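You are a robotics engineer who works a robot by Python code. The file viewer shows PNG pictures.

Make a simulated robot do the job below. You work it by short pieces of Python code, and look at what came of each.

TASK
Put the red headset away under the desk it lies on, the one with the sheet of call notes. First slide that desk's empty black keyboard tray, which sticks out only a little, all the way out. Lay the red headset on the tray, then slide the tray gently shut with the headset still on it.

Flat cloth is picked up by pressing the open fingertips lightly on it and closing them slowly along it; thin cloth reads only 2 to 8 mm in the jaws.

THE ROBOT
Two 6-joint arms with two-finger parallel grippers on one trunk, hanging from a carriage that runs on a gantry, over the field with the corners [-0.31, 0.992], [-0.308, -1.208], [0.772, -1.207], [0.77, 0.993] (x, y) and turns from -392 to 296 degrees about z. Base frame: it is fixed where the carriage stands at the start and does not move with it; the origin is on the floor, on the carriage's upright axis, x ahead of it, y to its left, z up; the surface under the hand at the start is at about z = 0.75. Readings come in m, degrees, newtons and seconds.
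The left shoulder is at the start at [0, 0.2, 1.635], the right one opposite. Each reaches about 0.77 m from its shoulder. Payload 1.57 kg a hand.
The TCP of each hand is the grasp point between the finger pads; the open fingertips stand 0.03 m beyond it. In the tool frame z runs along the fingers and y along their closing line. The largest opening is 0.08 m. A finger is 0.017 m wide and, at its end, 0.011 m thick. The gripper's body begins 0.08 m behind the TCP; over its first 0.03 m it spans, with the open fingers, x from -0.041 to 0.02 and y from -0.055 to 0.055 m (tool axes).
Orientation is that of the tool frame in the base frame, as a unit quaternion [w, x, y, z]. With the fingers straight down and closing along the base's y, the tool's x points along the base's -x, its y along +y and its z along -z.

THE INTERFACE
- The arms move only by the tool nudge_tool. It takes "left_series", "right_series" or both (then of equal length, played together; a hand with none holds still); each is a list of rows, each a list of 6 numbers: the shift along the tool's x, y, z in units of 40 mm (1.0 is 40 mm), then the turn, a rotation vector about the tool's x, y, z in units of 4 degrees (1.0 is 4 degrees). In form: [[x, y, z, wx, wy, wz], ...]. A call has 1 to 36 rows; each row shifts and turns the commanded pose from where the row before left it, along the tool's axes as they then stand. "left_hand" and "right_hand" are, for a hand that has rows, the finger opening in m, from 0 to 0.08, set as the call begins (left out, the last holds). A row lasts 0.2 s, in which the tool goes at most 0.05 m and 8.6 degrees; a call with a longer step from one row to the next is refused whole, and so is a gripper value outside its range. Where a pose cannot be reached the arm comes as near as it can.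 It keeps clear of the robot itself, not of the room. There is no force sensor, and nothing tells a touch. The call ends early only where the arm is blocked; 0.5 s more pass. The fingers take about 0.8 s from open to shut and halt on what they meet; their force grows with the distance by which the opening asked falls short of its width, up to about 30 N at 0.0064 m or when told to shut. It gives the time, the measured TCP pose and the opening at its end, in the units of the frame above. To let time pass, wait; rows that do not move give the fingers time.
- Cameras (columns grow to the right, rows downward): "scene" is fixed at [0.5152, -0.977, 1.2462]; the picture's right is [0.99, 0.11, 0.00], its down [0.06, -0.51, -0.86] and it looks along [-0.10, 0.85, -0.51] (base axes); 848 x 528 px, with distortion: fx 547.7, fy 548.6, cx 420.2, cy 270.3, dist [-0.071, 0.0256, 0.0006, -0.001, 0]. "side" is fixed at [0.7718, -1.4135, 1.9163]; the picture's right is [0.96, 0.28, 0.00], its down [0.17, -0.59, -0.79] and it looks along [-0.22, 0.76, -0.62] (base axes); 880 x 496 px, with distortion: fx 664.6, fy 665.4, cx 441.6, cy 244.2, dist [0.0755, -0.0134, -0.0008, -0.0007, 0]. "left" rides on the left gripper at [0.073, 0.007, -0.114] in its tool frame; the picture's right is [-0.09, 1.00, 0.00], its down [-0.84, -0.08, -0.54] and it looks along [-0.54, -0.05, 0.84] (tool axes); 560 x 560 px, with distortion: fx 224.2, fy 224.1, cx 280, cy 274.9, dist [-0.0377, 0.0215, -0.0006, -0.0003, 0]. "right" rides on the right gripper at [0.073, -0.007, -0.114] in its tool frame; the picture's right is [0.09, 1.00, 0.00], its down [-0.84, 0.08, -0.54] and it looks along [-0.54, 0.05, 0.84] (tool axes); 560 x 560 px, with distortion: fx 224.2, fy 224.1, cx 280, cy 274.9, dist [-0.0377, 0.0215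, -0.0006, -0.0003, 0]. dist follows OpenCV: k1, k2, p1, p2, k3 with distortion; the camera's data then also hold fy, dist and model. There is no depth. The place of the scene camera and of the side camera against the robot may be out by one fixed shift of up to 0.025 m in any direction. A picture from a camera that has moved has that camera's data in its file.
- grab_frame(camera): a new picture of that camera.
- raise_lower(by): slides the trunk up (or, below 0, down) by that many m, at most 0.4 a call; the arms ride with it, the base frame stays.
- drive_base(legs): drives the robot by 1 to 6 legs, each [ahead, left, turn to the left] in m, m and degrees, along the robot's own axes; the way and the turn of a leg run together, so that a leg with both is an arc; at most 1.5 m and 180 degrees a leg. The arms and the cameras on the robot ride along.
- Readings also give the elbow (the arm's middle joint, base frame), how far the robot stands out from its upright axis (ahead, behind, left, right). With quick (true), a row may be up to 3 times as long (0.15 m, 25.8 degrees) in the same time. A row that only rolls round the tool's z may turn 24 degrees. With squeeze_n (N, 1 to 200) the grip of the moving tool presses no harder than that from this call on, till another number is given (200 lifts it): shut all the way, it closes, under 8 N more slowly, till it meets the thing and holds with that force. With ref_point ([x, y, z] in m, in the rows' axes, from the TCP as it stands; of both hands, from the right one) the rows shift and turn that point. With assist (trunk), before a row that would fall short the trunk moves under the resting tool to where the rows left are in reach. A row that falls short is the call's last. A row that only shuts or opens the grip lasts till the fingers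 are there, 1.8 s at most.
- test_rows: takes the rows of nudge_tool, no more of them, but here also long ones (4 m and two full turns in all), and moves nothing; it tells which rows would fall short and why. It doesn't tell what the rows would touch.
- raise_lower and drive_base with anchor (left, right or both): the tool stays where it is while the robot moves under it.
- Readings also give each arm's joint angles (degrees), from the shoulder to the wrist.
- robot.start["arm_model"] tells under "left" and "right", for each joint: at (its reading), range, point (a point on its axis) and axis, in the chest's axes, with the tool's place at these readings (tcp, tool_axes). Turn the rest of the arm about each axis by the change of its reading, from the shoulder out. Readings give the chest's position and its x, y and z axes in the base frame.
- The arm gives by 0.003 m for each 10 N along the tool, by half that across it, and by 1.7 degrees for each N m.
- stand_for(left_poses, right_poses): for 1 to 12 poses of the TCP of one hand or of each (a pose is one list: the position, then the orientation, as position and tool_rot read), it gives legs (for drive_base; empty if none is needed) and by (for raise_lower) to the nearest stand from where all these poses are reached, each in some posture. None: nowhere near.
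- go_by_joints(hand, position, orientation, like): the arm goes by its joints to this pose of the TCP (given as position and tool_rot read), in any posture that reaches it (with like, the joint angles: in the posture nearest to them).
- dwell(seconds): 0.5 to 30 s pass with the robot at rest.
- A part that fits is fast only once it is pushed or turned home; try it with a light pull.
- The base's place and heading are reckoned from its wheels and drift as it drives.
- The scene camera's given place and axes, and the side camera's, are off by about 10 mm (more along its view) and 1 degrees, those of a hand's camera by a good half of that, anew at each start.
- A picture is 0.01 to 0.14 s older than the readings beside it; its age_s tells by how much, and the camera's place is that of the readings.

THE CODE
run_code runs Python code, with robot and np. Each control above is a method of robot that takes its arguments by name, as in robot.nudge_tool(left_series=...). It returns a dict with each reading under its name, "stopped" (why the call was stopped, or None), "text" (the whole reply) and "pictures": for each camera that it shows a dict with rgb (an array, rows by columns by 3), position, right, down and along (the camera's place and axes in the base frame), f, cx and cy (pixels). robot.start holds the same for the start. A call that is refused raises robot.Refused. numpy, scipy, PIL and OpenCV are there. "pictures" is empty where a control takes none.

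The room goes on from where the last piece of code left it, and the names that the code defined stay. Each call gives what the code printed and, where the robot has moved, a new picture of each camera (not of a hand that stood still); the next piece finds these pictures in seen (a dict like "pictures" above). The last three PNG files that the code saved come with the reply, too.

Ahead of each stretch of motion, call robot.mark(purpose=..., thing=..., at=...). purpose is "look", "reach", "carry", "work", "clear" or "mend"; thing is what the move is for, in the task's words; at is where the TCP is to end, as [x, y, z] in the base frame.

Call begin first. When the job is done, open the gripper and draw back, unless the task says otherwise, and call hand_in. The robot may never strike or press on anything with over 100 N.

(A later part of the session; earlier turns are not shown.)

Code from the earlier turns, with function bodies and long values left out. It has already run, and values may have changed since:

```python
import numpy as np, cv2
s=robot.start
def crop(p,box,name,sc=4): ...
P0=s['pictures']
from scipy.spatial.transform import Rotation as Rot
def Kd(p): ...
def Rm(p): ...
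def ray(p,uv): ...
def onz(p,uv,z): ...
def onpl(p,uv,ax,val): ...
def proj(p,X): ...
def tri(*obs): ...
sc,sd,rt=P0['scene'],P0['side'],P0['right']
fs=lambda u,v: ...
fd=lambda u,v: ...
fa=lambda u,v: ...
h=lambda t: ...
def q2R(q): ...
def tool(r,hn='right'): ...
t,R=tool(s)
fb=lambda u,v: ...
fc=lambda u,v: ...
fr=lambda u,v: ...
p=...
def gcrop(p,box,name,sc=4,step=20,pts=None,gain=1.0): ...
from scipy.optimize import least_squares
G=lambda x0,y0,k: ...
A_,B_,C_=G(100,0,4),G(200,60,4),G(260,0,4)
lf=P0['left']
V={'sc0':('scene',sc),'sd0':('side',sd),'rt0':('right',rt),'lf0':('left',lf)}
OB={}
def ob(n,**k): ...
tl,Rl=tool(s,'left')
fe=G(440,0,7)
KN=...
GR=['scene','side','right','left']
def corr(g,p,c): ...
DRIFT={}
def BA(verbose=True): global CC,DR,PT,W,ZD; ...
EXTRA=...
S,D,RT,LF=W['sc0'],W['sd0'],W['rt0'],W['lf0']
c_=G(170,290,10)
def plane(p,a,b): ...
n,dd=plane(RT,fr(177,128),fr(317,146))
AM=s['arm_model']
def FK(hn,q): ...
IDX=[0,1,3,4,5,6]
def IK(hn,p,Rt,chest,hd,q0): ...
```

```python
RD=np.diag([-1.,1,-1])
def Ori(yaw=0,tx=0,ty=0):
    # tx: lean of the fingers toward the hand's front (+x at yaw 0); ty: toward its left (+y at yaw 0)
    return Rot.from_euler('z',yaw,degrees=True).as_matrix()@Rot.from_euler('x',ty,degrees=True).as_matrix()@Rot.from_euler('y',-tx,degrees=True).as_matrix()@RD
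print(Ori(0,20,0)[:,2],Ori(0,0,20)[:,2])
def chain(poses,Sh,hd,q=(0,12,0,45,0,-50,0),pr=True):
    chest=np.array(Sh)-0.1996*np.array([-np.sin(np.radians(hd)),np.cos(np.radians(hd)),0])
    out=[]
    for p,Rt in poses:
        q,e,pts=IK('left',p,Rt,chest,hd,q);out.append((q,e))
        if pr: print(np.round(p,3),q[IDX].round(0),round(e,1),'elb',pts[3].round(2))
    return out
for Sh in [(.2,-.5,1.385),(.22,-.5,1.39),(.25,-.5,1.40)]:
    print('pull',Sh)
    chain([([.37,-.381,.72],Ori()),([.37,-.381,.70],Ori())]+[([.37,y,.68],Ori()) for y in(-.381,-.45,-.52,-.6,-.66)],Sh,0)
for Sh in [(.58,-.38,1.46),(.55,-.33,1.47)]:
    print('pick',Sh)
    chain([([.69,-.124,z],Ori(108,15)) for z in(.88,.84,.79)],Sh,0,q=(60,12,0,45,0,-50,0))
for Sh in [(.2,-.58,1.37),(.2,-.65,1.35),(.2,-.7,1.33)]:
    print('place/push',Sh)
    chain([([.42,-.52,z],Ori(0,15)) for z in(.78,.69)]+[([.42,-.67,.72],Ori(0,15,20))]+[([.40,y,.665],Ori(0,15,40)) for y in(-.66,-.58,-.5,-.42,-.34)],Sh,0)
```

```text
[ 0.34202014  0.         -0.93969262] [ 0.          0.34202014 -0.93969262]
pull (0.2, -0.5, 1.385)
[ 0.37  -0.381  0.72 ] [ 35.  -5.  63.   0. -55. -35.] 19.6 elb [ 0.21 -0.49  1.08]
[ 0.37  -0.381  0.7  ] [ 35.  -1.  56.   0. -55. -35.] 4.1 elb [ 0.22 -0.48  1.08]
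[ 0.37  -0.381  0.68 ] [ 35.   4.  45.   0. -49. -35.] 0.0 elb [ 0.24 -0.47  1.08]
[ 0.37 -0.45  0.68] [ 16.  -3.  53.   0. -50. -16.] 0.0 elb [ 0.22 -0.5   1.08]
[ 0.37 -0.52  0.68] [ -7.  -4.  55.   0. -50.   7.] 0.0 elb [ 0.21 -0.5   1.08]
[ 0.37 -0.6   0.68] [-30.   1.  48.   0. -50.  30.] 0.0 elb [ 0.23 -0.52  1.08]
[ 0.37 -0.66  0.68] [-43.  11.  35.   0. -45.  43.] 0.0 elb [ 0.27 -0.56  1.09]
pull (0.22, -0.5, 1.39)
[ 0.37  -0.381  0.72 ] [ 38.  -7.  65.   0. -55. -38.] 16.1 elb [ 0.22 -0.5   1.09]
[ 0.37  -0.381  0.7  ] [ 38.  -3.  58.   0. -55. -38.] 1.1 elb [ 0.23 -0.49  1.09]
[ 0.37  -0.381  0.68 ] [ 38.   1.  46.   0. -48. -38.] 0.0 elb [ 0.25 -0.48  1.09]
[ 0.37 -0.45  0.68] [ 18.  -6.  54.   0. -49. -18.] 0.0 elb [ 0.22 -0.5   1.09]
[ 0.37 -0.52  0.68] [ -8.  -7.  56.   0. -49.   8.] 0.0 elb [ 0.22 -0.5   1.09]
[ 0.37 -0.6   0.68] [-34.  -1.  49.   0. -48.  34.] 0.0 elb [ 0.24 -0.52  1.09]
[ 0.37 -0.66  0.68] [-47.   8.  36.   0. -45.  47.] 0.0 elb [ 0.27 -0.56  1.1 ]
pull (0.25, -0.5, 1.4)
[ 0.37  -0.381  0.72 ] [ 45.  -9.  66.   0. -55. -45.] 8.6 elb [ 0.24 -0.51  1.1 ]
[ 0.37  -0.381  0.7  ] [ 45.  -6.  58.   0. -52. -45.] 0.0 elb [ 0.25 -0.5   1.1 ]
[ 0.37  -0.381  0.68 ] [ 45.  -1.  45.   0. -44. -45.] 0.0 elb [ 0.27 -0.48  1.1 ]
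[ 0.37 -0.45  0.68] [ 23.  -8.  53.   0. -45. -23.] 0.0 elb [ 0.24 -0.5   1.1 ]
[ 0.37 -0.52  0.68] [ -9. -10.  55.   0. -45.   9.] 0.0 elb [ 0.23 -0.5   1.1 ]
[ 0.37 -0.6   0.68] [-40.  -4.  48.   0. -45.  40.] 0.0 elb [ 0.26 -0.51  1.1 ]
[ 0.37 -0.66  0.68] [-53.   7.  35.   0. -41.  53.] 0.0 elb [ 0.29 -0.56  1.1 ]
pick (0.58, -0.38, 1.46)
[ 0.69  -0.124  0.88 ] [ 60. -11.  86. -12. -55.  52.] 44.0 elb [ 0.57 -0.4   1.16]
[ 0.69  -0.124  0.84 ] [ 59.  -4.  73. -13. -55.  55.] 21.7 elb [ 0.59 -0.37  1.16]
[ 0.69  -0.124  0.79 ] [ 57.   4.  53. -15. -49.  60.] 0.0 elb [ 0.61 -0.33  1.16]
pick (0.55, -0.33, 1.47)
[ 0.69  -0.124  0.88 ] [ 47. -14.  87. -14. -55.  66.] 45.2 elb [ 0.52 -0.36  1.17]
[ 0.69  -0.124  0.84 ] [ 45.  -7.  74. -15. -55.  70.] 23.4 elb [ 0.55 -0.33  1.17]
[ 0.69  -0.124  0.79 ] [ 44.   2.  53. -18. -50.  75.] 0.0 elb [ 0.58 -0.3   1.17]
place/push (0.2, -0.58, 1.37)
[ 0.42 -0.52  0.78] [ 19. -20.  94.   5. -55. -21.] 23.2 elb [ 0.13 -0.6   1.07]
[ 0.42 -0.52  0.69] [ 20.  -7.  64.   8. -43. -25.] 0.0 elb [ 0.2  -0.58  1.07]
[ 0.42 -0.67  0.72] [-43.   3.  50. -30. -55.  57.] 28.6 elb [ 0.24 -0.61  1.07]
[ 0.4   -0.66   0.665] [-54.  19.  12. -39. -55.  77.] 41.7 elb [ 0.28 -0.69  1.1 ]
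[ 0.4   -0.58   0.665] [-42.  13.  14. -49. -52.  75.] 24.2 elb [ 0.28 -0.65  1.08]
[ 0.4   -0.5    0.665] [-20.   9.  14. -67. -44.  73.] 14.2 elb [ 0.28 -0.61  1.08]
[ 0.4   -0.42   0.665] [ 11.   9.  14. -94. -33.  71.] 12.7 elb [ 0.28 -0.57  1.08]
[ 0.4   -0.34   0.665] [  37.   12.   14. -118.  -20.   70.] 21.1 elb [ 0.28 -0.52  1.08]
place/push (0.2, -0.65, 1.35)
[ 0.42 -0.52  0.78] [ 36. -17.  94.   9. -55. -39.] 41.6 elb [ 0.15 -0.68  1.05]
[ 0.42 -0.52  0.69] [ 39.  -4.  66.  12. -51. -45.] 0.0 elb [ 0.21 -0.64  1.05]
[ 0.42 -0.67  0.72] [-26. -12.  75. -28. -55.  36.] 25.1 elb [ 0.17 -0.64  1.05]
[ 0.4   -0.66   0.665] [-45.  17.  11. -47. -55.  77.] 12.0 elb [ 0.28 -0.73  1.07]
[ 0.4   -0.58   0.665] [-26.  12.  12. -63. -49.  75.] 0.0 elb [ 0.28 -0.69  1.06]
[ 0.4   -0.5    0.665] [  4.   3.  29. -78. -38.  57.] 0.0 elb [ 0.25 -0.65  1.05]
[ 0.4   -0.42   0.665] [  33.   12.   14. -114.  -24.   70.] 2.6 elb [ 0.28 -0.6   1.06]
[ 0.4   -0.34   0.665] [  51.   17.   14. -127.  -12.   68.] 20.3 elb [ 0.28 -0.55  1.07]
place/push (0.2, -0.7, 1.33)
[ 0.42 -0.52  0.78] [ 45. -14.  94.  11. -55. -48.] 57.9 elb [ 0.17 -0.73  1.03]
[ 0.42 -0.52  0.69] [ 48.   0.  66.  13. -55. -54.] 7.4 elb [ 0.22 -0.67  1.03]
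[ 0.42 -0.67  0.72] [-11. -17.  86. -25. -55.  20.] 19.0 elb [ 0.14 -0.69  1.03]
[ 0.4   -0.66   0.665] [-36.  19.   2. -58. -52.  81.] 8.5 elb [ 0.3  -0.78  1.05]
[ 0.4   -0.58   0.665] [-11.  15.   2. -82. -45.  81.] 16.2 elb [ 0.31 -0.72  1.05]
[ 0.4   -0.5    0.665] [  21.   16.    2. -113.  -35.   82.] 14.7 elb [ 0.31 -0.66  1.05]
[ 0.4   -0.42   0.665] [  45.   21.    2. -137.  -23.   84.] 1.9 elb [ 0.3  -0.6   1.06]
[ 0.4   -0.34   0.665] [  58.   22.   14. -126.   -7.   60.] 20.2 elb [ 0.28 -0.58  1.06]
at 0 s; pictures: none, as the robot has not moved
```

```python
from scipy.spatial.transform import Slerp
from scipy.interpolate import PchipInterpolator
def rows_from(poses,p,R):
    rows=[]
    for p2,R2 in poses:
        rows.append([float(x) for x in np.r_[R.T@(np.array(p2)-p)/.04,np.degrees(Rot.from_matrix(R.T@R2).as_rotvec())/4]])
        p,R=np.array(p2),R2
    return rows
def ease(n): 
    u=np.arange(1,n+1)/n; return .5*u+.5*(.5-.5*np.cos(np.pi*u)) if n>2 else u
def path(keys,n,ts=None):
    P=np.array([k[0] for k in keys],float);Rs=Rot.from_matrix([k[1] for k in keys])
    if ts is None:
        d=np.linalg.norm(np.diff(P,axis=0),axis=1)+.15*np.array([(Rs[i].inv()*Rs[i+1]).magnitude() for i in range(len(P)-1)])
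        ts=np.r_[0,np.cumsum(d)]/d.sum()
    u=np.clip(ease(n),0,1);u[-1]=ts[-1];u=np.minimum(u,ts[-1])
    return list(zip(PchipInterpolator(ts,P)(u),Slerp(ts,Rs)(u).as_matrix()))
def show(r):
    print('stopped',r['stopped'],'t',r['time'],'p',r['left_position'],'q',r['left_tool_rot'],'w',r['left_grip_width'],'j',r['left_joint angles'],'chest',r['chest position'],'base',r['robot x, y, heading'])
robot.mark(purpose='reach',thing='black keyboard tray',at=[0.355,-0.381,0.68])
r=robot.drive_base(legs=[[0.19,-0.70,0]])
print(r['text']); PA=r['pictures']; rA=r
```

```text
time: 4.0
left_position: [0.7086, -0.4976, 1.2148]
left_tool_rot: [0.48, 0.001, 0.877, 0.0]
left_grip_width: 0.08
left_joint angles: [0.0, 11.4, 0.0, 84.6, 0.0, -38.8, 0.0]
left_elbow: [0.2818, -0.4993, 1.3447]
right_position: [0.4347, -1.008, 0.9598]
right_tool_rot: [0.001, 0.0, 1.0, 0.0]
right_grip_width: 0.0799
right_joint angles: [24.6, 12.2, 0.0, 42.9, 0.0, -55.0, -24.6]
right_elbow: [0.2747, -0.9368, 1.3451]
trunk travel left (down, up): [-0.634, 0.002]
robot x, y, heading: [0.1887, -0.695, -0.0]
stands out: [0.549, 0.094, 0.263, 0.367]
chest position: [0.1885, -0.6969, 1.6352]
chest axes: [[1.0, -0.0015, 0.0], [0.0015, 1.0, 0.0001], [0.0, -0.0001, 1.0]]
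at 4 s; pictures: scene, right, left, side
```

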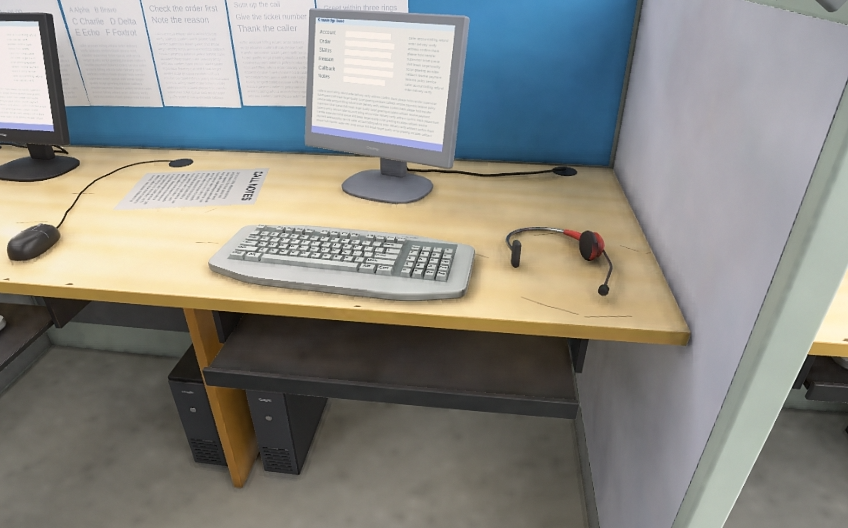

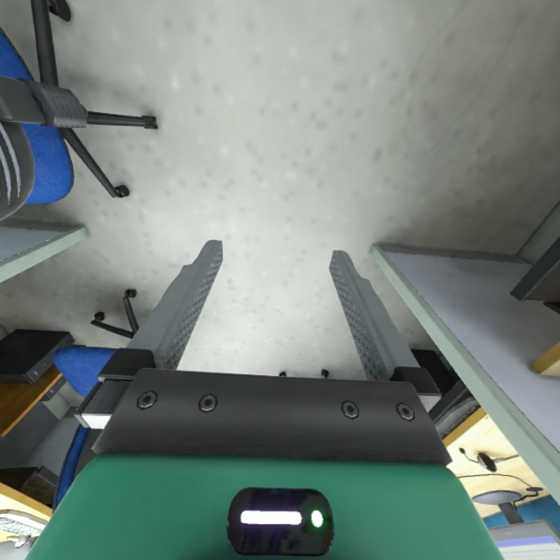

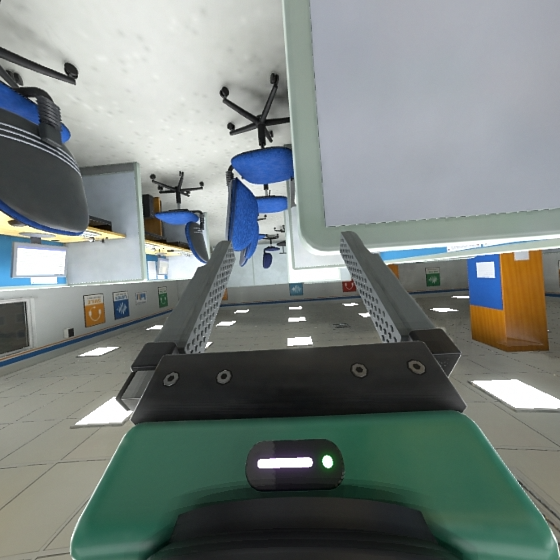

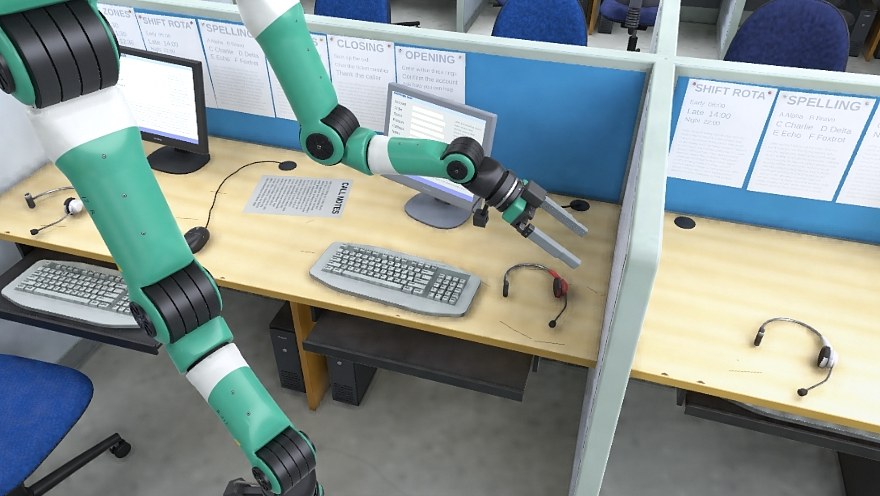

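```python
RTA=corr('right',PA['right'],CC['right']);LFA=PA['left']
print('wheels',[onz(RTA,uv,.04).round(2) for uv in[(150,122),(120,190),(60,10)]])
print('armrest',[onz(RTA,uv,z).round(2) for uv in[(86,112),(30,95)] for z in(.45,.55,.68)])
print('seat',[onz(RTA,uv,.47).round(2) for uv in[(73,180),(25,70)]])
print('back',[onz(RTA,uv,z).round(2) for uv in[(33,165),] for z in(.6,.8,.95)])
print('tri back',tri((RTA,(33,165)),(LFA,(86,200))), 'wheel',tri((RTA,(120,191)),(LFA,(70,72))))
print('partition',onpl(LFA,(288,100),0,.80).round(3),onpl(LFA,(340,250),0,.80).round(3),onz(RTA,(372,246),0).round(3))
chest=np.array(rA['chest position'])
hov=(np.array([.355,-.383,chest[2]-.65]),Ori(0,14))
q1,e,_=IK('left',hov[0],hov[1],chest,0,(35,0,0,60,0,-50,-35));print(q1,e)
q0=np.array(rA['left_joint angles'])
def jpath(q0,q1,n,chest,goal=None):
    out=[]
    for u in ease(n):
        a,b,_=FK('left',q0+(q1-q0)*u);out.append((a+chest,b))
    return out
ps=jpath(q0,q1,13,chest)
p,R=tool(rA,'left');rows=rows_from(ps,p,R)
print(np.round([x[0] for x in ps],3));print(np.abs(np.array(rows)).max(0))
print(robot.test_rows(left_series=rows)['text'])
```

```text
Traceback (most recent call last):
  File "code10", line 2, in <module>
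    RTA=corr('right',PA['right'],CC['right']);LFA=PA['left']
                     ~~^^^^^^^^^
KeyError: 'right'
at 4 s; pictures: none, as the robot has not moved
```

```python
PA=dict(seen)
RTA=corr('right',PA['right'],CC['right']);LFA=PA['left']
print('wheels',[onz(RTA,uv,.04).round(2) for uv in[(150,122),(120,190),(60,10)]])
print('armrest',[onz(RTA,uv,z).round(2) for uv in[(86,112),(30,95)] for z in(.45,.55,.68)])
print('seat',[onz(RTA,uv,.47).round(2) for uv in[(73,180),(25,70)]])
print('back',[onz(RTA,uv,z).round(2) for uv in[(33,165),] for z in(.6,.8,.95)])
print('tri back',tri((RTA,(33,165)),(LFA,(86,200))), 'wheel',tri((RTA,(120,191)),(LFA,(70,72))))
print('partition',onpl(LFA,(288,100),0,.80).round(3),onpl(LFA,(340,250),0,.80).round(3),onz(RTA,(372,246),0).round(3))
chest=np.array(rA['chest position'])
hov=(np.array([.355,-.383,chest[2]-.65]),Ori(0,14))
q1,e,_=IK('left',hov[0],hov[1],chest,0,(35,0,0,60,0,-50,-35));print(q1,e)
q0=np.array(rA['left_joint angles'])
def jpath(q0,q1,n,chest,goal=None):
    out=[]
    for u in ease(n):
        a,b,_=FK('left',q0+(q1-q0)*u);out.append((a+chest,b))
    return out
ps=jpath(q0,q1,13,chest)
p,R=tool(rA,'left');rows=rows_from(ps,p,R)
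print(np.round([x[0] for x in ps],3));print(np.abs(np.array(rows)).max(0))
print(robot.test_rows(left_series=rows)['text'])
```

```text
wheels [array([ 0.38, -1.51,  0.04]), array([ 0.65, -1.7 ,  0.04]), array([ 0.13, -1.71,  0.04])]
armrest [array([ 0.36, -1.46,  0.45]), array([ 0.36, -1.38,  0.55]), array([ 0.36, -1.29,  0.68]), array([ 0.35, -1.56,  0.45]), array([ 0.35, -1.47,  0.55]), array([ 0.35, -1.36,  0.68])]
seat [array([ 0.51, -1.53,  0.47]), array([ 0.31, -1.53,  0.47])]
back [array([ 0.46, -1.48,  0.6 ]), array([ 0.42, -1.29,  0.8 ]), array([ 0.38, -1.14,  0.95])]
tri back (array([ 0.3411, -0.4693,  1.3918]), [0.1843, 0.1843]) wheel (array([ 0.2644, -0.4445,  1.5581]), [0.2199, 0.2199])
partition [ 0.8   -0.48   1.037] [ 0.8   -0.44   1.195] [ 0.831 -0.474  0.   ]
[ 45.38308346 -13.78543264   0.          78.4963097   12.06397973
 -55.         -51.44079981] 1.5926375085341273
[[ 0.696 -0.48   1.199]
 [ 0.68  -0.459  1.181]
 [ 0.659 -0.436  1.158]
 [ 0.631 -0.413  1.134]
 [ 0.599 -0.391  1.109]
 [ 0.562 -0.374  1.084]
 [ 0.524 -0.362  1.061]
 [ 0.486 -0.357  1.041]
 [ 0.45  -0.357  1.023]
 [ 0.418 -0.361  1.009]
 [ 0.391 -0.368  0.998]
 [ 0.37  -0.376  0.99 ]
 [ 0.355 -0.383  0.984]]
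[1.13207071 0.56302949 0.06262178 0.41662377 1.16874711 0.23322426]
every row is in reach
at 4 s; pictures: scene, side
```

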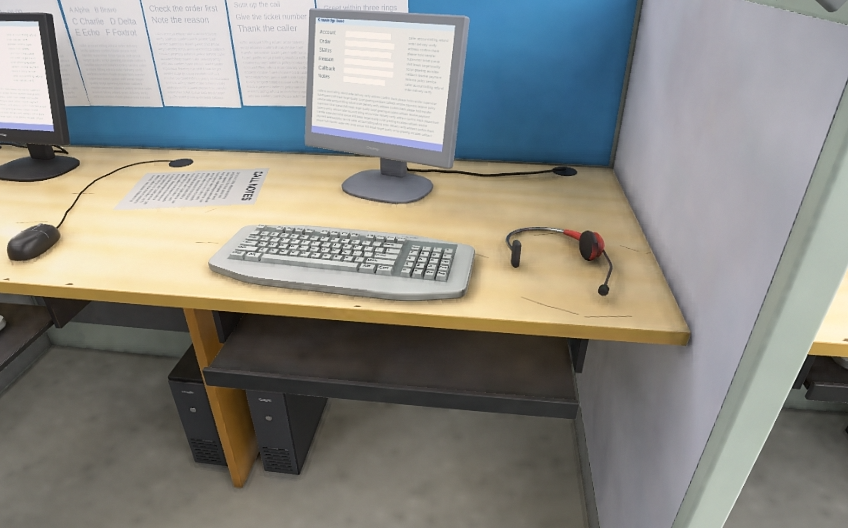

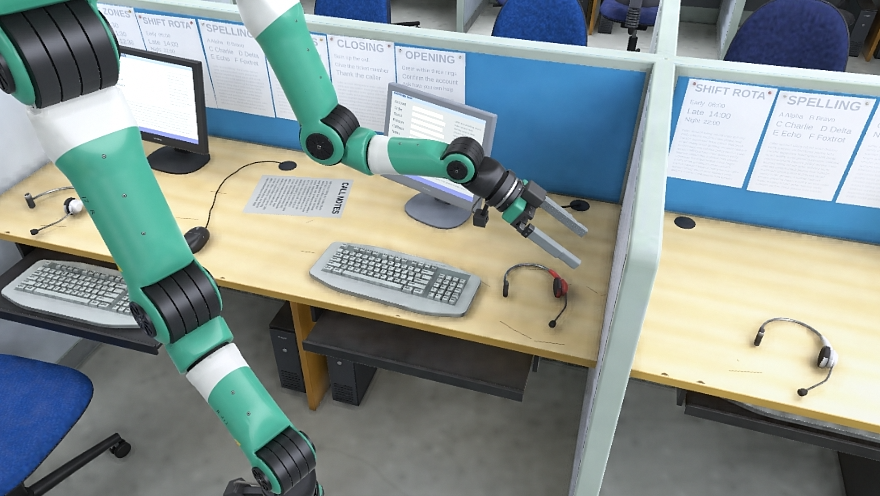

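```python
hov=(np.array([.355,-.383,chest[2]-.652]),Ori(0,15))
q1,e,_=IK('left',hov[0],hov[1],chest,0,(35,0,0,60,0,-50,-35));print(q1,e)
ps=jpath(q0,q1,14,chest)
rows=rows_from(ps,p,R)
robot.mark(purpose='reach',thing='black keyboard tray',at=[0.355,-0.381,0.68])
r=robot.nudge_tool(left_series=rows,left_hand=0.04);show(r);r1=r
print(list(r['pictures']))
```

```text
[ 46.53822359 -13.7585513    0.          77.92929477  13.35088871
 -54.4634255  -53.39595659] 4.558009053516958e-10
stopped None t 7.2 p [0.3544, -0.3845, 0.9833] q [0.132, -0.002, 0.991, 0.0] w 0.0401 j [46.7, -14.3, 0.0, 78.6, 13.5, -54.4, -53.3] chest [0.1885, -0.6973, 1.6352] base [0.1887, -0.6953, -0.0]
[]
at 7 s; pictures: scene, left, side
```

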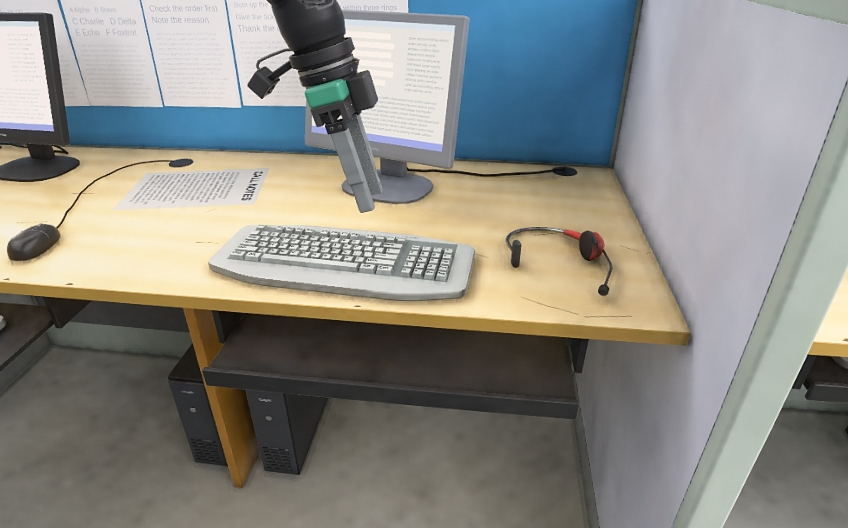

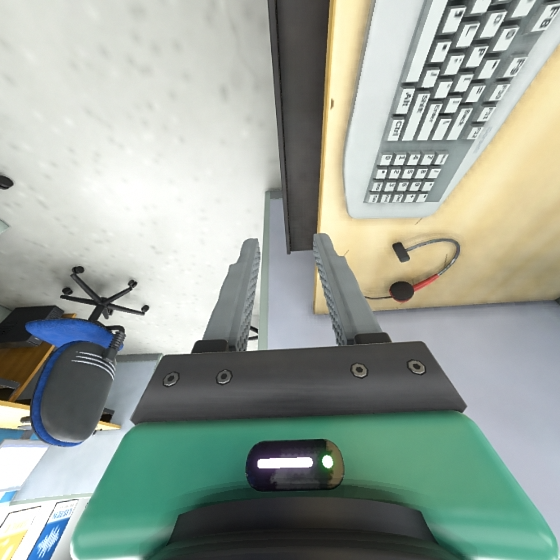

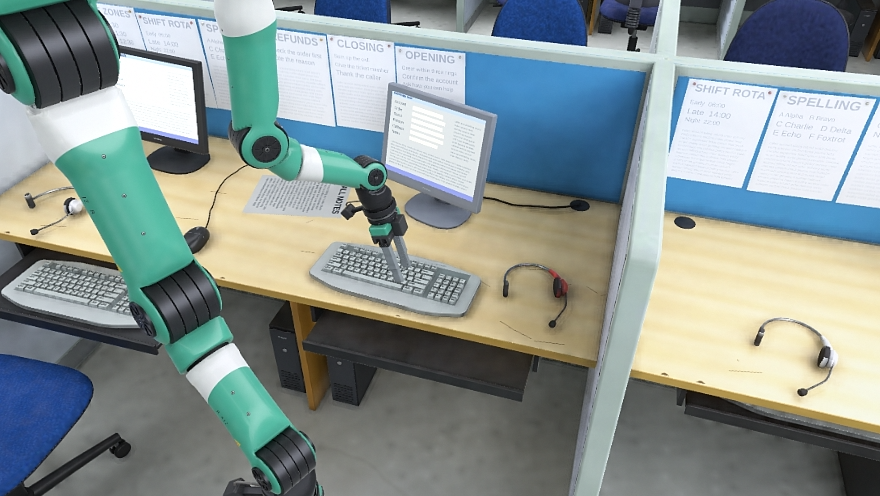

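```python
P1=dict(seen)
robot.mark(purpose='reach',thing='black keyboard tray',at=[0.355,-0.381,0.68])
r=robot.raise_lower(by=-0.245);show(r);r2=r
gcrop(P1['left'],(240,60,500,340),'a.png',5,gain=1.2)
```

```text
stopped None t 10.8 p [0.3537, -0.3838, 0.7402] q [0.132, -0.002, 0.991, 0.001] w 0.0401 j [46.9, -14.2, 0.0, 78.3, 13.5, -54.3, -53.5] chest [0.1882, -0.697, 1.3908] base [0.1887, -0.6953, -0.0]
at 11 s; pictures: scene, right, left, side, a.png
```

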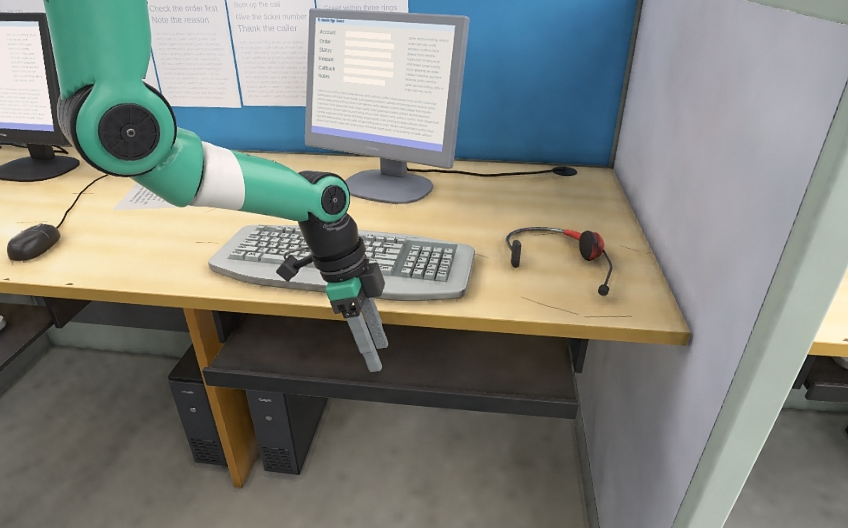

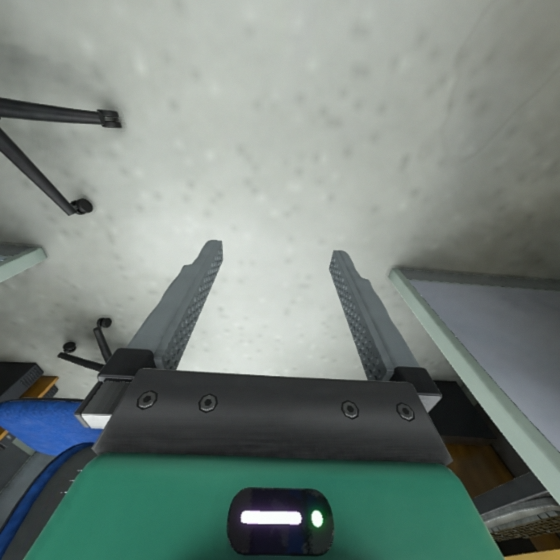

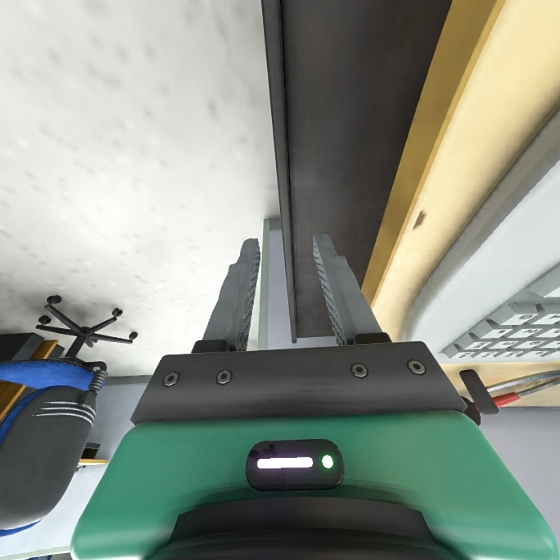

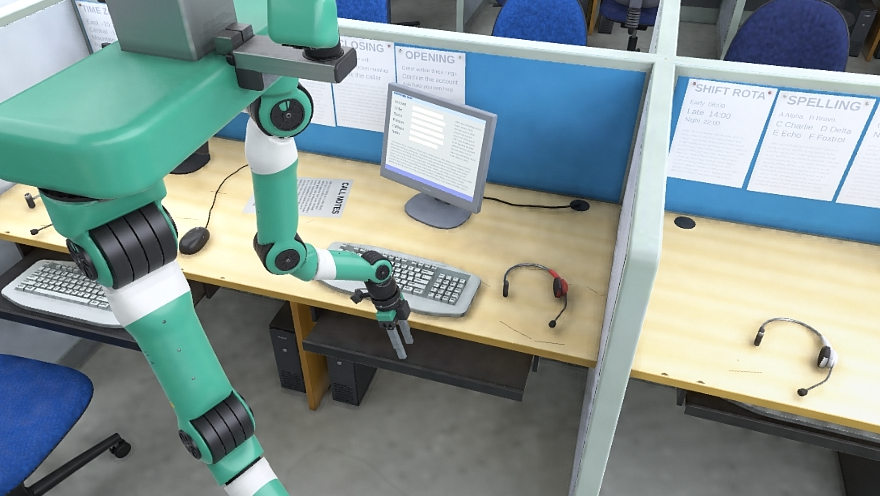

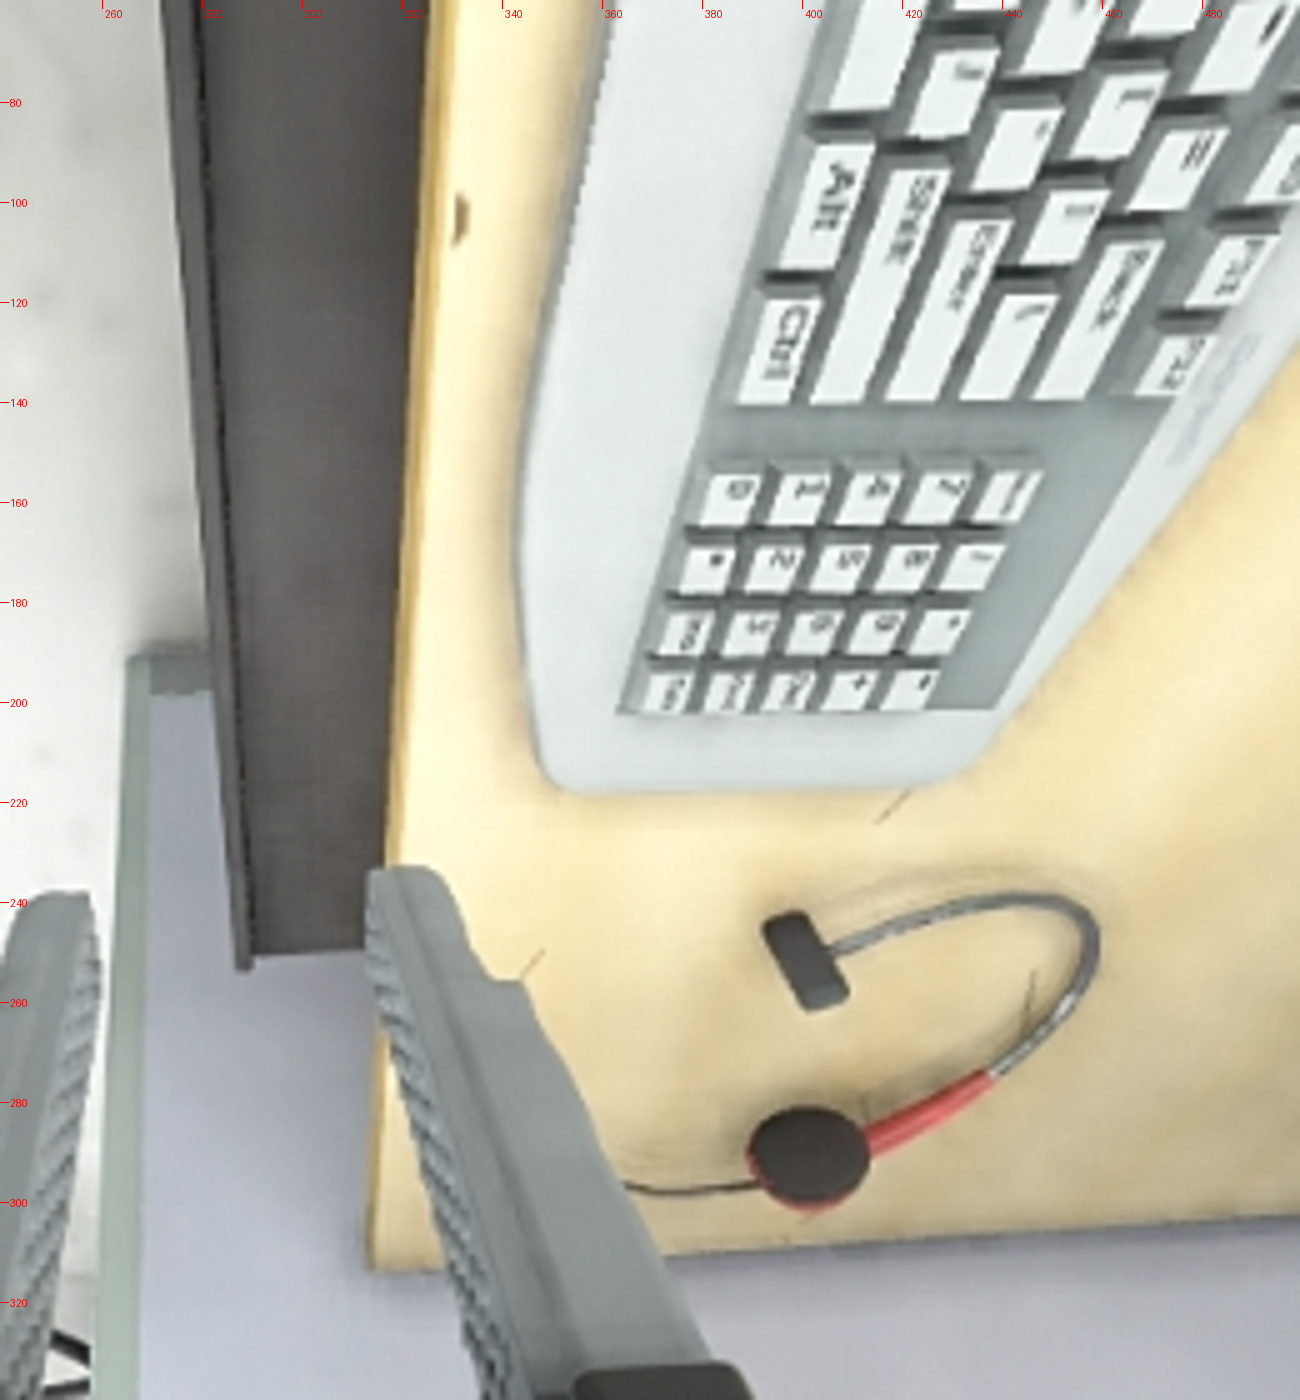

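```python
P2=dict(seen)
gcrop(P2['left'],(230,180,560,430),'a.png',5,gain=1.4)
gcrop(P2['scene'],(320,290,440,410),'b.png',8,gain=1.5)
gcrop(P1['scene'],(320,130,420,230),'c.png',8,gain=1.0)
```

```text
at 11 s; pictures: a.png, b.png, c.png
```

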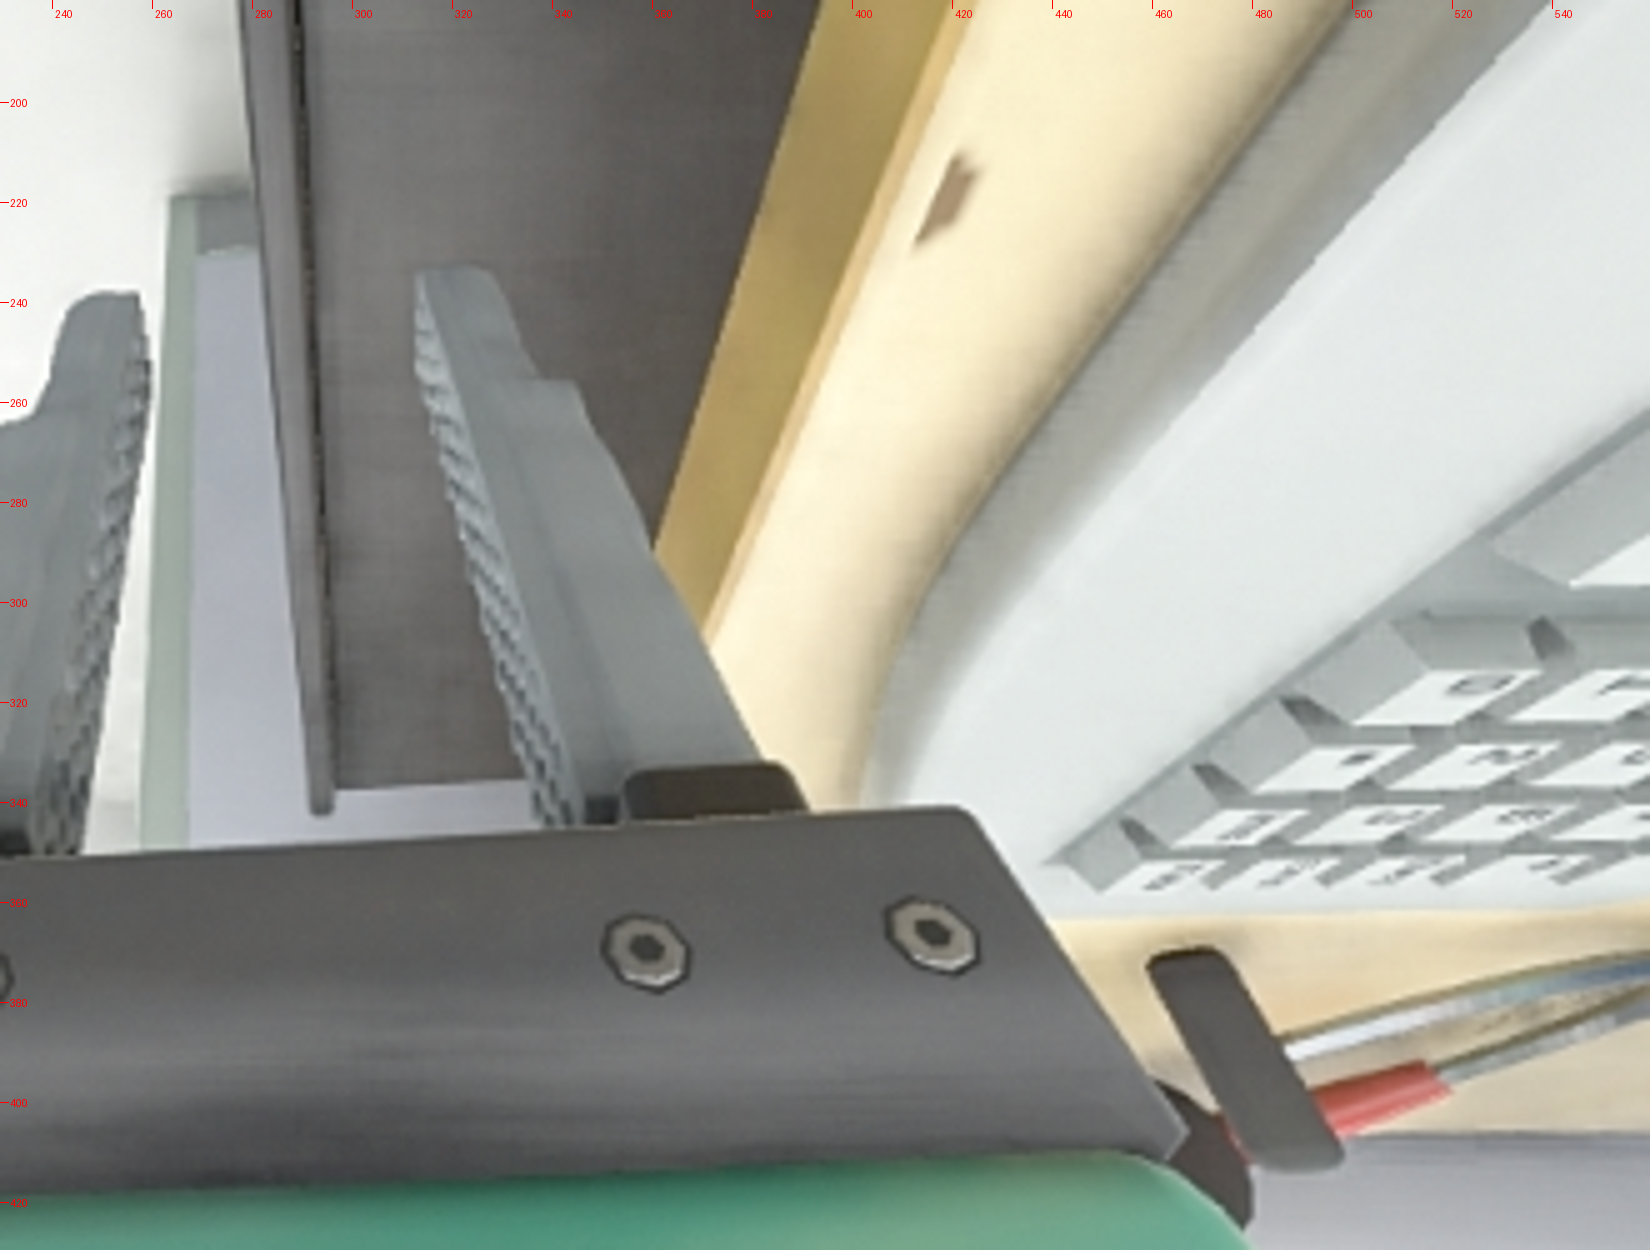

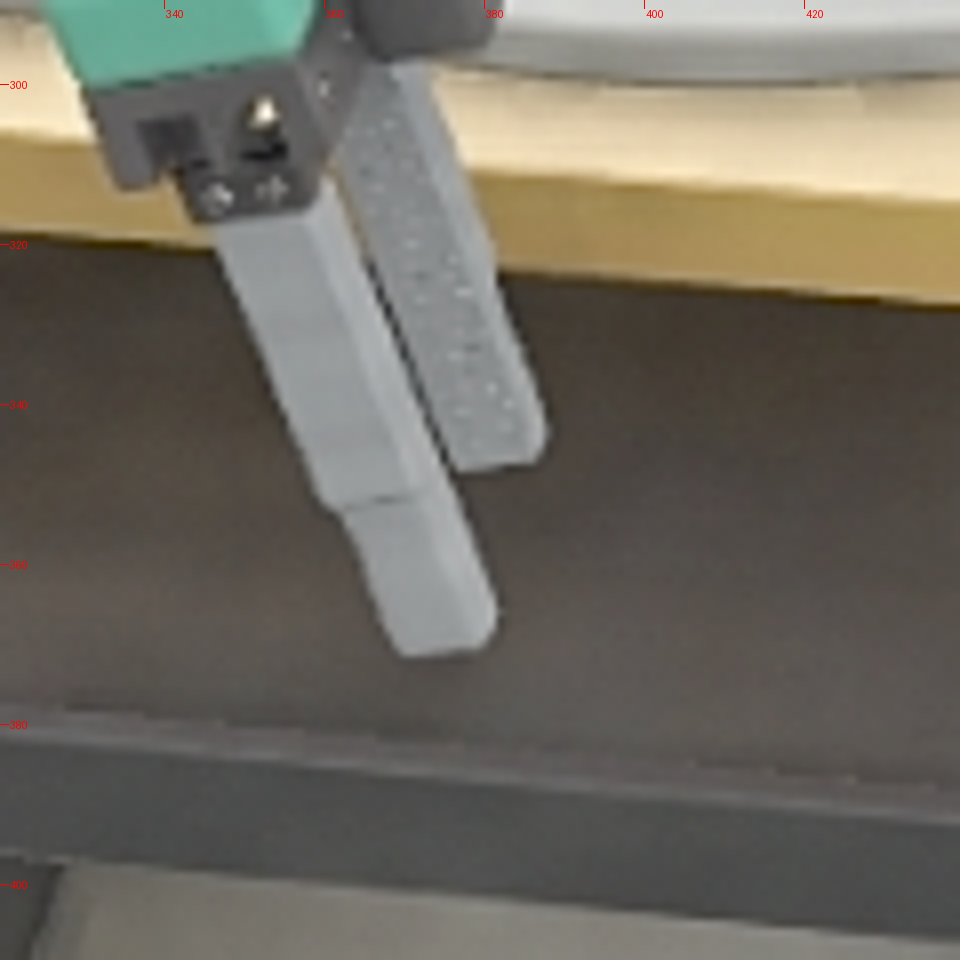

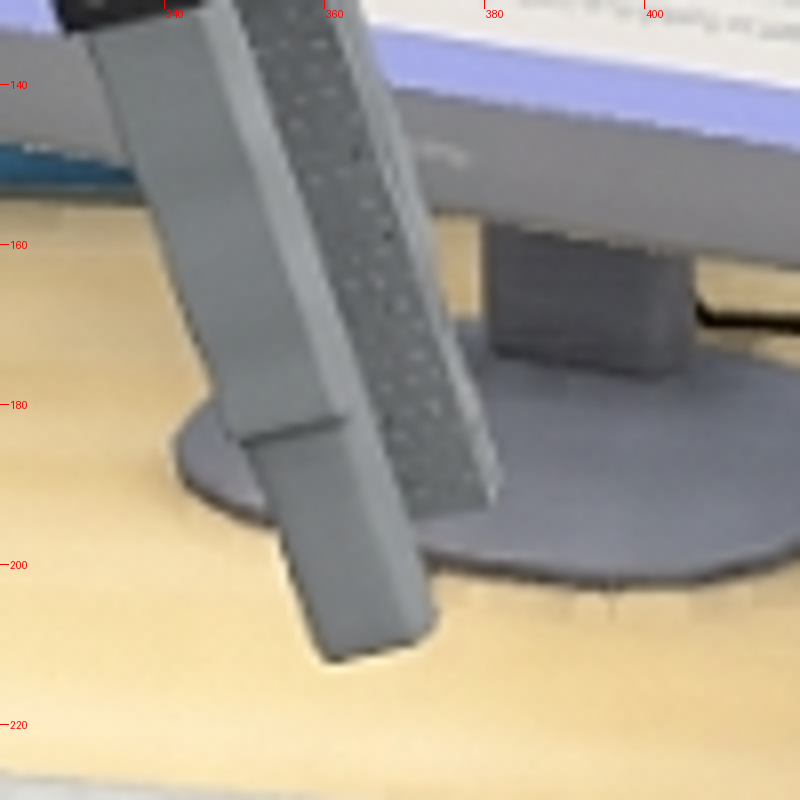

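```python
L1,L2=G(240,60,5),G(230,180,5)
V['lf1']=('left',P1['left']);V['lf2']=('left',P2['left'])
DRIFT['lf1']='A';DRIFT['lf2']='A'
ob('lipTR',lf1=L1(236,970),lf2=L2(311,814))
ob('d_mark',lf1=L1(460,219),lf2=L2(948,200))
ob('kFR',lf1=L1(615,713),lf2=L2(1040,862))
ob('kBR',lf1=L1(997,708))
ob('d_scr2',lf1=L1(545,950))
ob('d_cornerR',lf1=L1(376,1272))
ob('tpad',lf1=L1(806,961),lf2=L2(1246,1058))
ob('redend',lf1=L1(991,1077),lf2=L2(1438,1076))
ob('trayR',lf1=L1(300,953),lf2=L2(425,785)) if False else None
ob('key0',lf1=L1(686,524),lf2=L2(1353,724))
t1,R1=tool(r1,'left');t2,R2=tool(r2,'left')
b_,c2=G(320,290,8),G(320,130,8)
KN2=[('sc0',t2+R2@[0,-.030,.03],b_(441,654),.6,'A'),('sc0',t2+R2@[0,.020,.03],b_(497,467),.6,'A'),('sc0',t1+R1@[0,-.030,.03],c2(370,654),.6,'A'),
     ('lf2',t2+R2@[.0075,-.020,.03],L2(138,293),2,'A'),('lf2',t2+R2@[.0075,.020,.03],L2(416,270),2,'A')]
def BA(verbose=True,only=None):
    global CC,PT,ZD,DR,W
    names=[n for n in OB if len(OB[n])>1]
    X0=[tri(*[(V[v][1],uv[:2]) for v,uv in OB[n].items()])[0] for n in names]
    stands=sorted(set(DRIFT.values()));ns=len(stands)
    x0=np.r_[np.zeros(24),np.zeros(3),.75,np.zeros(3*ns),np.ravel(X0)]
    def un(x):
        return {g:x[6*i:6*i+6] for i,g in enumerate(GR)},x[24:27],x[27],dict(zip(stands,x[28:28+3*ns].reshape(-1,3))),dict(zip(names,x[28+3*ns:].reshape(-1,3)))
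    def cams(C,D):
        W={}
        for v,(g,p) in V.items():
            q=corr(g,p,C[g])
            if v in DRIFT:
                d=D[DRIFT[v]];Rz=Rot.from_rotvec([0,0,d[2]]).as_matrix()
                q['position']=dr(q['position'],d)
                for k in('right','down','along'): q[k]=Rz@q[k]
            W[v]=q
        return W
    def f(x,rep=False):
        C,sh,zd,D,P=un(x);r=[];W=cams(C,D)
        for g in GR:
            if g in GR[:2]: r+=list((C[g][:3]-sh)/.007)+list(C[g][3:]/np.radians(.7))
            else: r+=list(C[g][:3]/.004)+list(C[g][3:]/np.radians(.5))
        r+=list(sh/.012)+[(zd-.75)/.01]
        for d in D.values(): r+=list(d/[.008,.008,.008])
        for v in V:
            ns_=[n for n in names if v in OB[n]]
            if ns_:
                e=proj(W[v],[P[n] for n in ns_])-np.array([OB[n][v][:2] for n in ns_])
                r+=list(e.ravel()/.6)
                if rep:
                    for n,ee in zip(ns_,e):
                        if np.abs(ee).max()>1.0: print('res',v,n,ee.round(1))
        for n in names:
            if n.startswith('d_'): r.append((P[n][2]-zd)/.001)
        for k in KN+KN2:
            v,X,uv,sg=k[:4]
            if len(k)>4: X=dr(X,D[k[4]])
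            e=proj(W[v],X)[0]-uv; r+=list(e/sg)
            if rep: print('kn',v,e.round(1))
        for e in EXTRA: r+=list(np.atleast_1d(e(P)))
        return np.array(r)
    o=least_squares(f,x0,x_scale=.01,loss='soft_l1',f_scale=2)
    CC,sh,ZD,DR,PT=un(o.x);W=cams(CC,DR)
    if verbose:
        f(o.x,True)
        cov=np.linalg.pinv(o.jac.T@o.jac);sd_=np.sqrt(np.diag(cov))[28+3*ns:].reshape(-1,3)
        for g in GR: print(g,CC[g][:3].round(4),np.degrees(CC[g][3:]).round(2))
        print('zd',ZD,'cost',o.cost,DR)
        for n,e in zip(names,sd_):
            if only is None or n in only: print(n,PT[n].round(4),e.round(4))
C0=np.array([.4,-.35,0])
def dr(X,d): return Rot.from_rotvec([0,0,d[2]]).apply(np.array(X)-C0)+C0+[d[0],d[1],0]
def undr(X,d): return Rot.from_rotvec([0,0,-d[2]]).apply(np.array(X)-C0-[d[0],d[1],0])+C0
BA(only=['lipTL','lipTR','lipBR','d_mark','d_cornerR','cornerRb','tpad','redend','mic'])
l1=corr('left',P1['left'],CC['left']);l2=corr('left',P2['left'],CC['left'])
zl=PT['lipTR'][2]
print('lip outer',[onz(l2,uv,zl).round(4) for uv in[L2(239,5),L2(275,430),L2(310,800),(261.5,1)]])
print('lip inner',[onz(l2,uv,zl).round(4) for uv in[L2(293,5),L2(314,430),L2(331,780)]])
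print('tray edge',tri((l1,L1(254,956)),(l2,L2(337,790))),tri((l1,L1(236,970)),(l2,L2(311,814))))
print('desk edge',[onz(l2,uv,ZD).round(4) for uv in[L2(950,5),L2(705,630)]])
print('scene lip top edge',[undr(onpl(W['sc0'],uv,1,PT['lipTR'][1]),DR['A']).round(4) for uv in[b_(0,725),b_(950,826)]])
```

```text
kn sc0 [-0.1 -0.5]
kn sc0 [-0.2 -0.1]
kn sd0 [ 0.3 -0.1]
kn sd0 [-0.1  0.3]
kn sd0 [-0.5 -0.2]
kn sd0 [-0.2 -0.3]
kn rt0 [0.2 0.2]
kn rt0 [-1.4  0.2]
kn sc0 [-0.  -0.4]
kn sc0 [-0.6  0.1]
kn sc0 [0.3 0.3]
kn lf2 [0.8 0.3]
kn lf2 [-1.3  0.8]
scene [-0.0161 -0.0005 -0.021 ] [-0.37 -0.68 -0.46]
side [-0.0096 -0.0061 -0.0084] [-0.29 -0.16 -0.41]
right [ 0.002  -0.0026 -0.0061] [-0.32  0.2  -0.09]
left [-0.0037  0.0064 -0.0115] [-0.27 -0.05 -0.63]
zd 0.749314516214883 cost 28.24804529684205 {'A': array([ 0.00124513, -0.00094599,  0.00421476])}
lipTL [ 0.0826 -0.386   0.6561] [0.0014 0.0017 0.0013]
lipTR [ 0.6526 -0.3861  0.6557] [0.0015 0.002  0.0012]
lipBR [ 0.6529 -0.3861  0.6266] [0.0015 0.0022 0.002 ]
d_mark [ 0.3184 -0.3173  0.7499] [0.001  0.0014 0.001 ]
d_cornerR [ 0.8051 -0.3201  0.7488] [0.0018 0.0025 0.0013]
cornerRb [ 0.8057 -0.3207  0.7258] [0.0018 0.0027 0.0019]
mic [ 0.6892 -0.2497  0.7658] [0.0016 0.0047 0.0033]
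redend [ 0.6499 -0.0481  0.7597] [0.0016 0.0025 0.0014]
tpad [ 0.5562 -0.1664  0.774 ] [0.0013 0.0018 0.0011]
lip outer [array([ 0.3365, -0.3871,  0.6557]), array([ 0.4406, -0.3877,  0.6557]), array([ 0.6383, -0.3872,  0.6557]), array([ 0.2398, -0.387 ,  0.6557])]
lip inner [array([ 0.3373, -0.378 ,  0.6557]), array([ 0.4415, -0.3784,  0.6557]), array([ 0.6231, -0.379 ,  0.6557])]
tray edge (array([ 0.6498, -0.3767,  0.6467]), [0.0001, 0.0001]) (array([ 0.6508, -0.3869,  0.6554]), [0.0004, 0.0004])
desk edge [array([ 0.2974, -0.3231,  0.7493]), array([ 0.393 , -0.3231,  0.7493])]
scene lip top edge [array([ 0.269 , -0.3846,  0.6564]), array([ 0.4488, -0.3853,  0.6532])]
at 11 s; pictures: none, as the robot has not moved
```

```python
cur=r2
def go(keys,n,hand=None,test=True,frm=None,ts=None,**k):
    global cur,CMD
    p,R=frm if frm is not None else tool(cur,'left')
    ps=path([(p,R)]+keys,n,ts);rows=rows_from(ps,p,R)
    if test:
        tx=robot.test_rows(left_series=rows)['text']
        if 'every row is in reach' not in tx: print(tx); raise RuntimeError('not in reach')
    if hand is not None: k['left_hand']=hand
    cur=robot.nudge_tool(left_series=rows,**k);CMD=ps[-1];show(cur)
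    p2,R2=tool(cur,'left');print('  err mm',((p2-CMD[0])*1000).round(1),'deg',np.degrees(Rot.from_matrix(R2@CMD[1].T).as_rotvec()).round(2))
    return cur
p,R=tool(cur,'left')
keys=[([.355,-.3828,.679],Ori())]
tr=rows_from(path([(p,R)]+keys,8),p,R)+rows_from(path([keys[0],([.355,-.67,.679],Ori())],20),np.array(keys[0][0]),keys[0][1])
print(robot.test_rows(left_series=tr)['text'])
robot.mark(purpose='reach',thing='black keyboard tray',at=keys[0][0])
go(keys,8)
```

```text
every row is in reach
stopped None t 13.1 p [0.3549, -0.3823, 0.6769] q [-0.001, 0.001, 1.0, -0.002] w 0.0401 j [34.7, 5.2, 0.0, 39.7, 0.1, -45.2, -34.9] chest [0.1882, -0.697, 1.3908] base [0.1887, -0.6953, -0.0]
  err mm [-0.1  0.5 -2.1] deg [-0.23  0.11 -0.11]
at 13 s; pictures: scene, left, side
```

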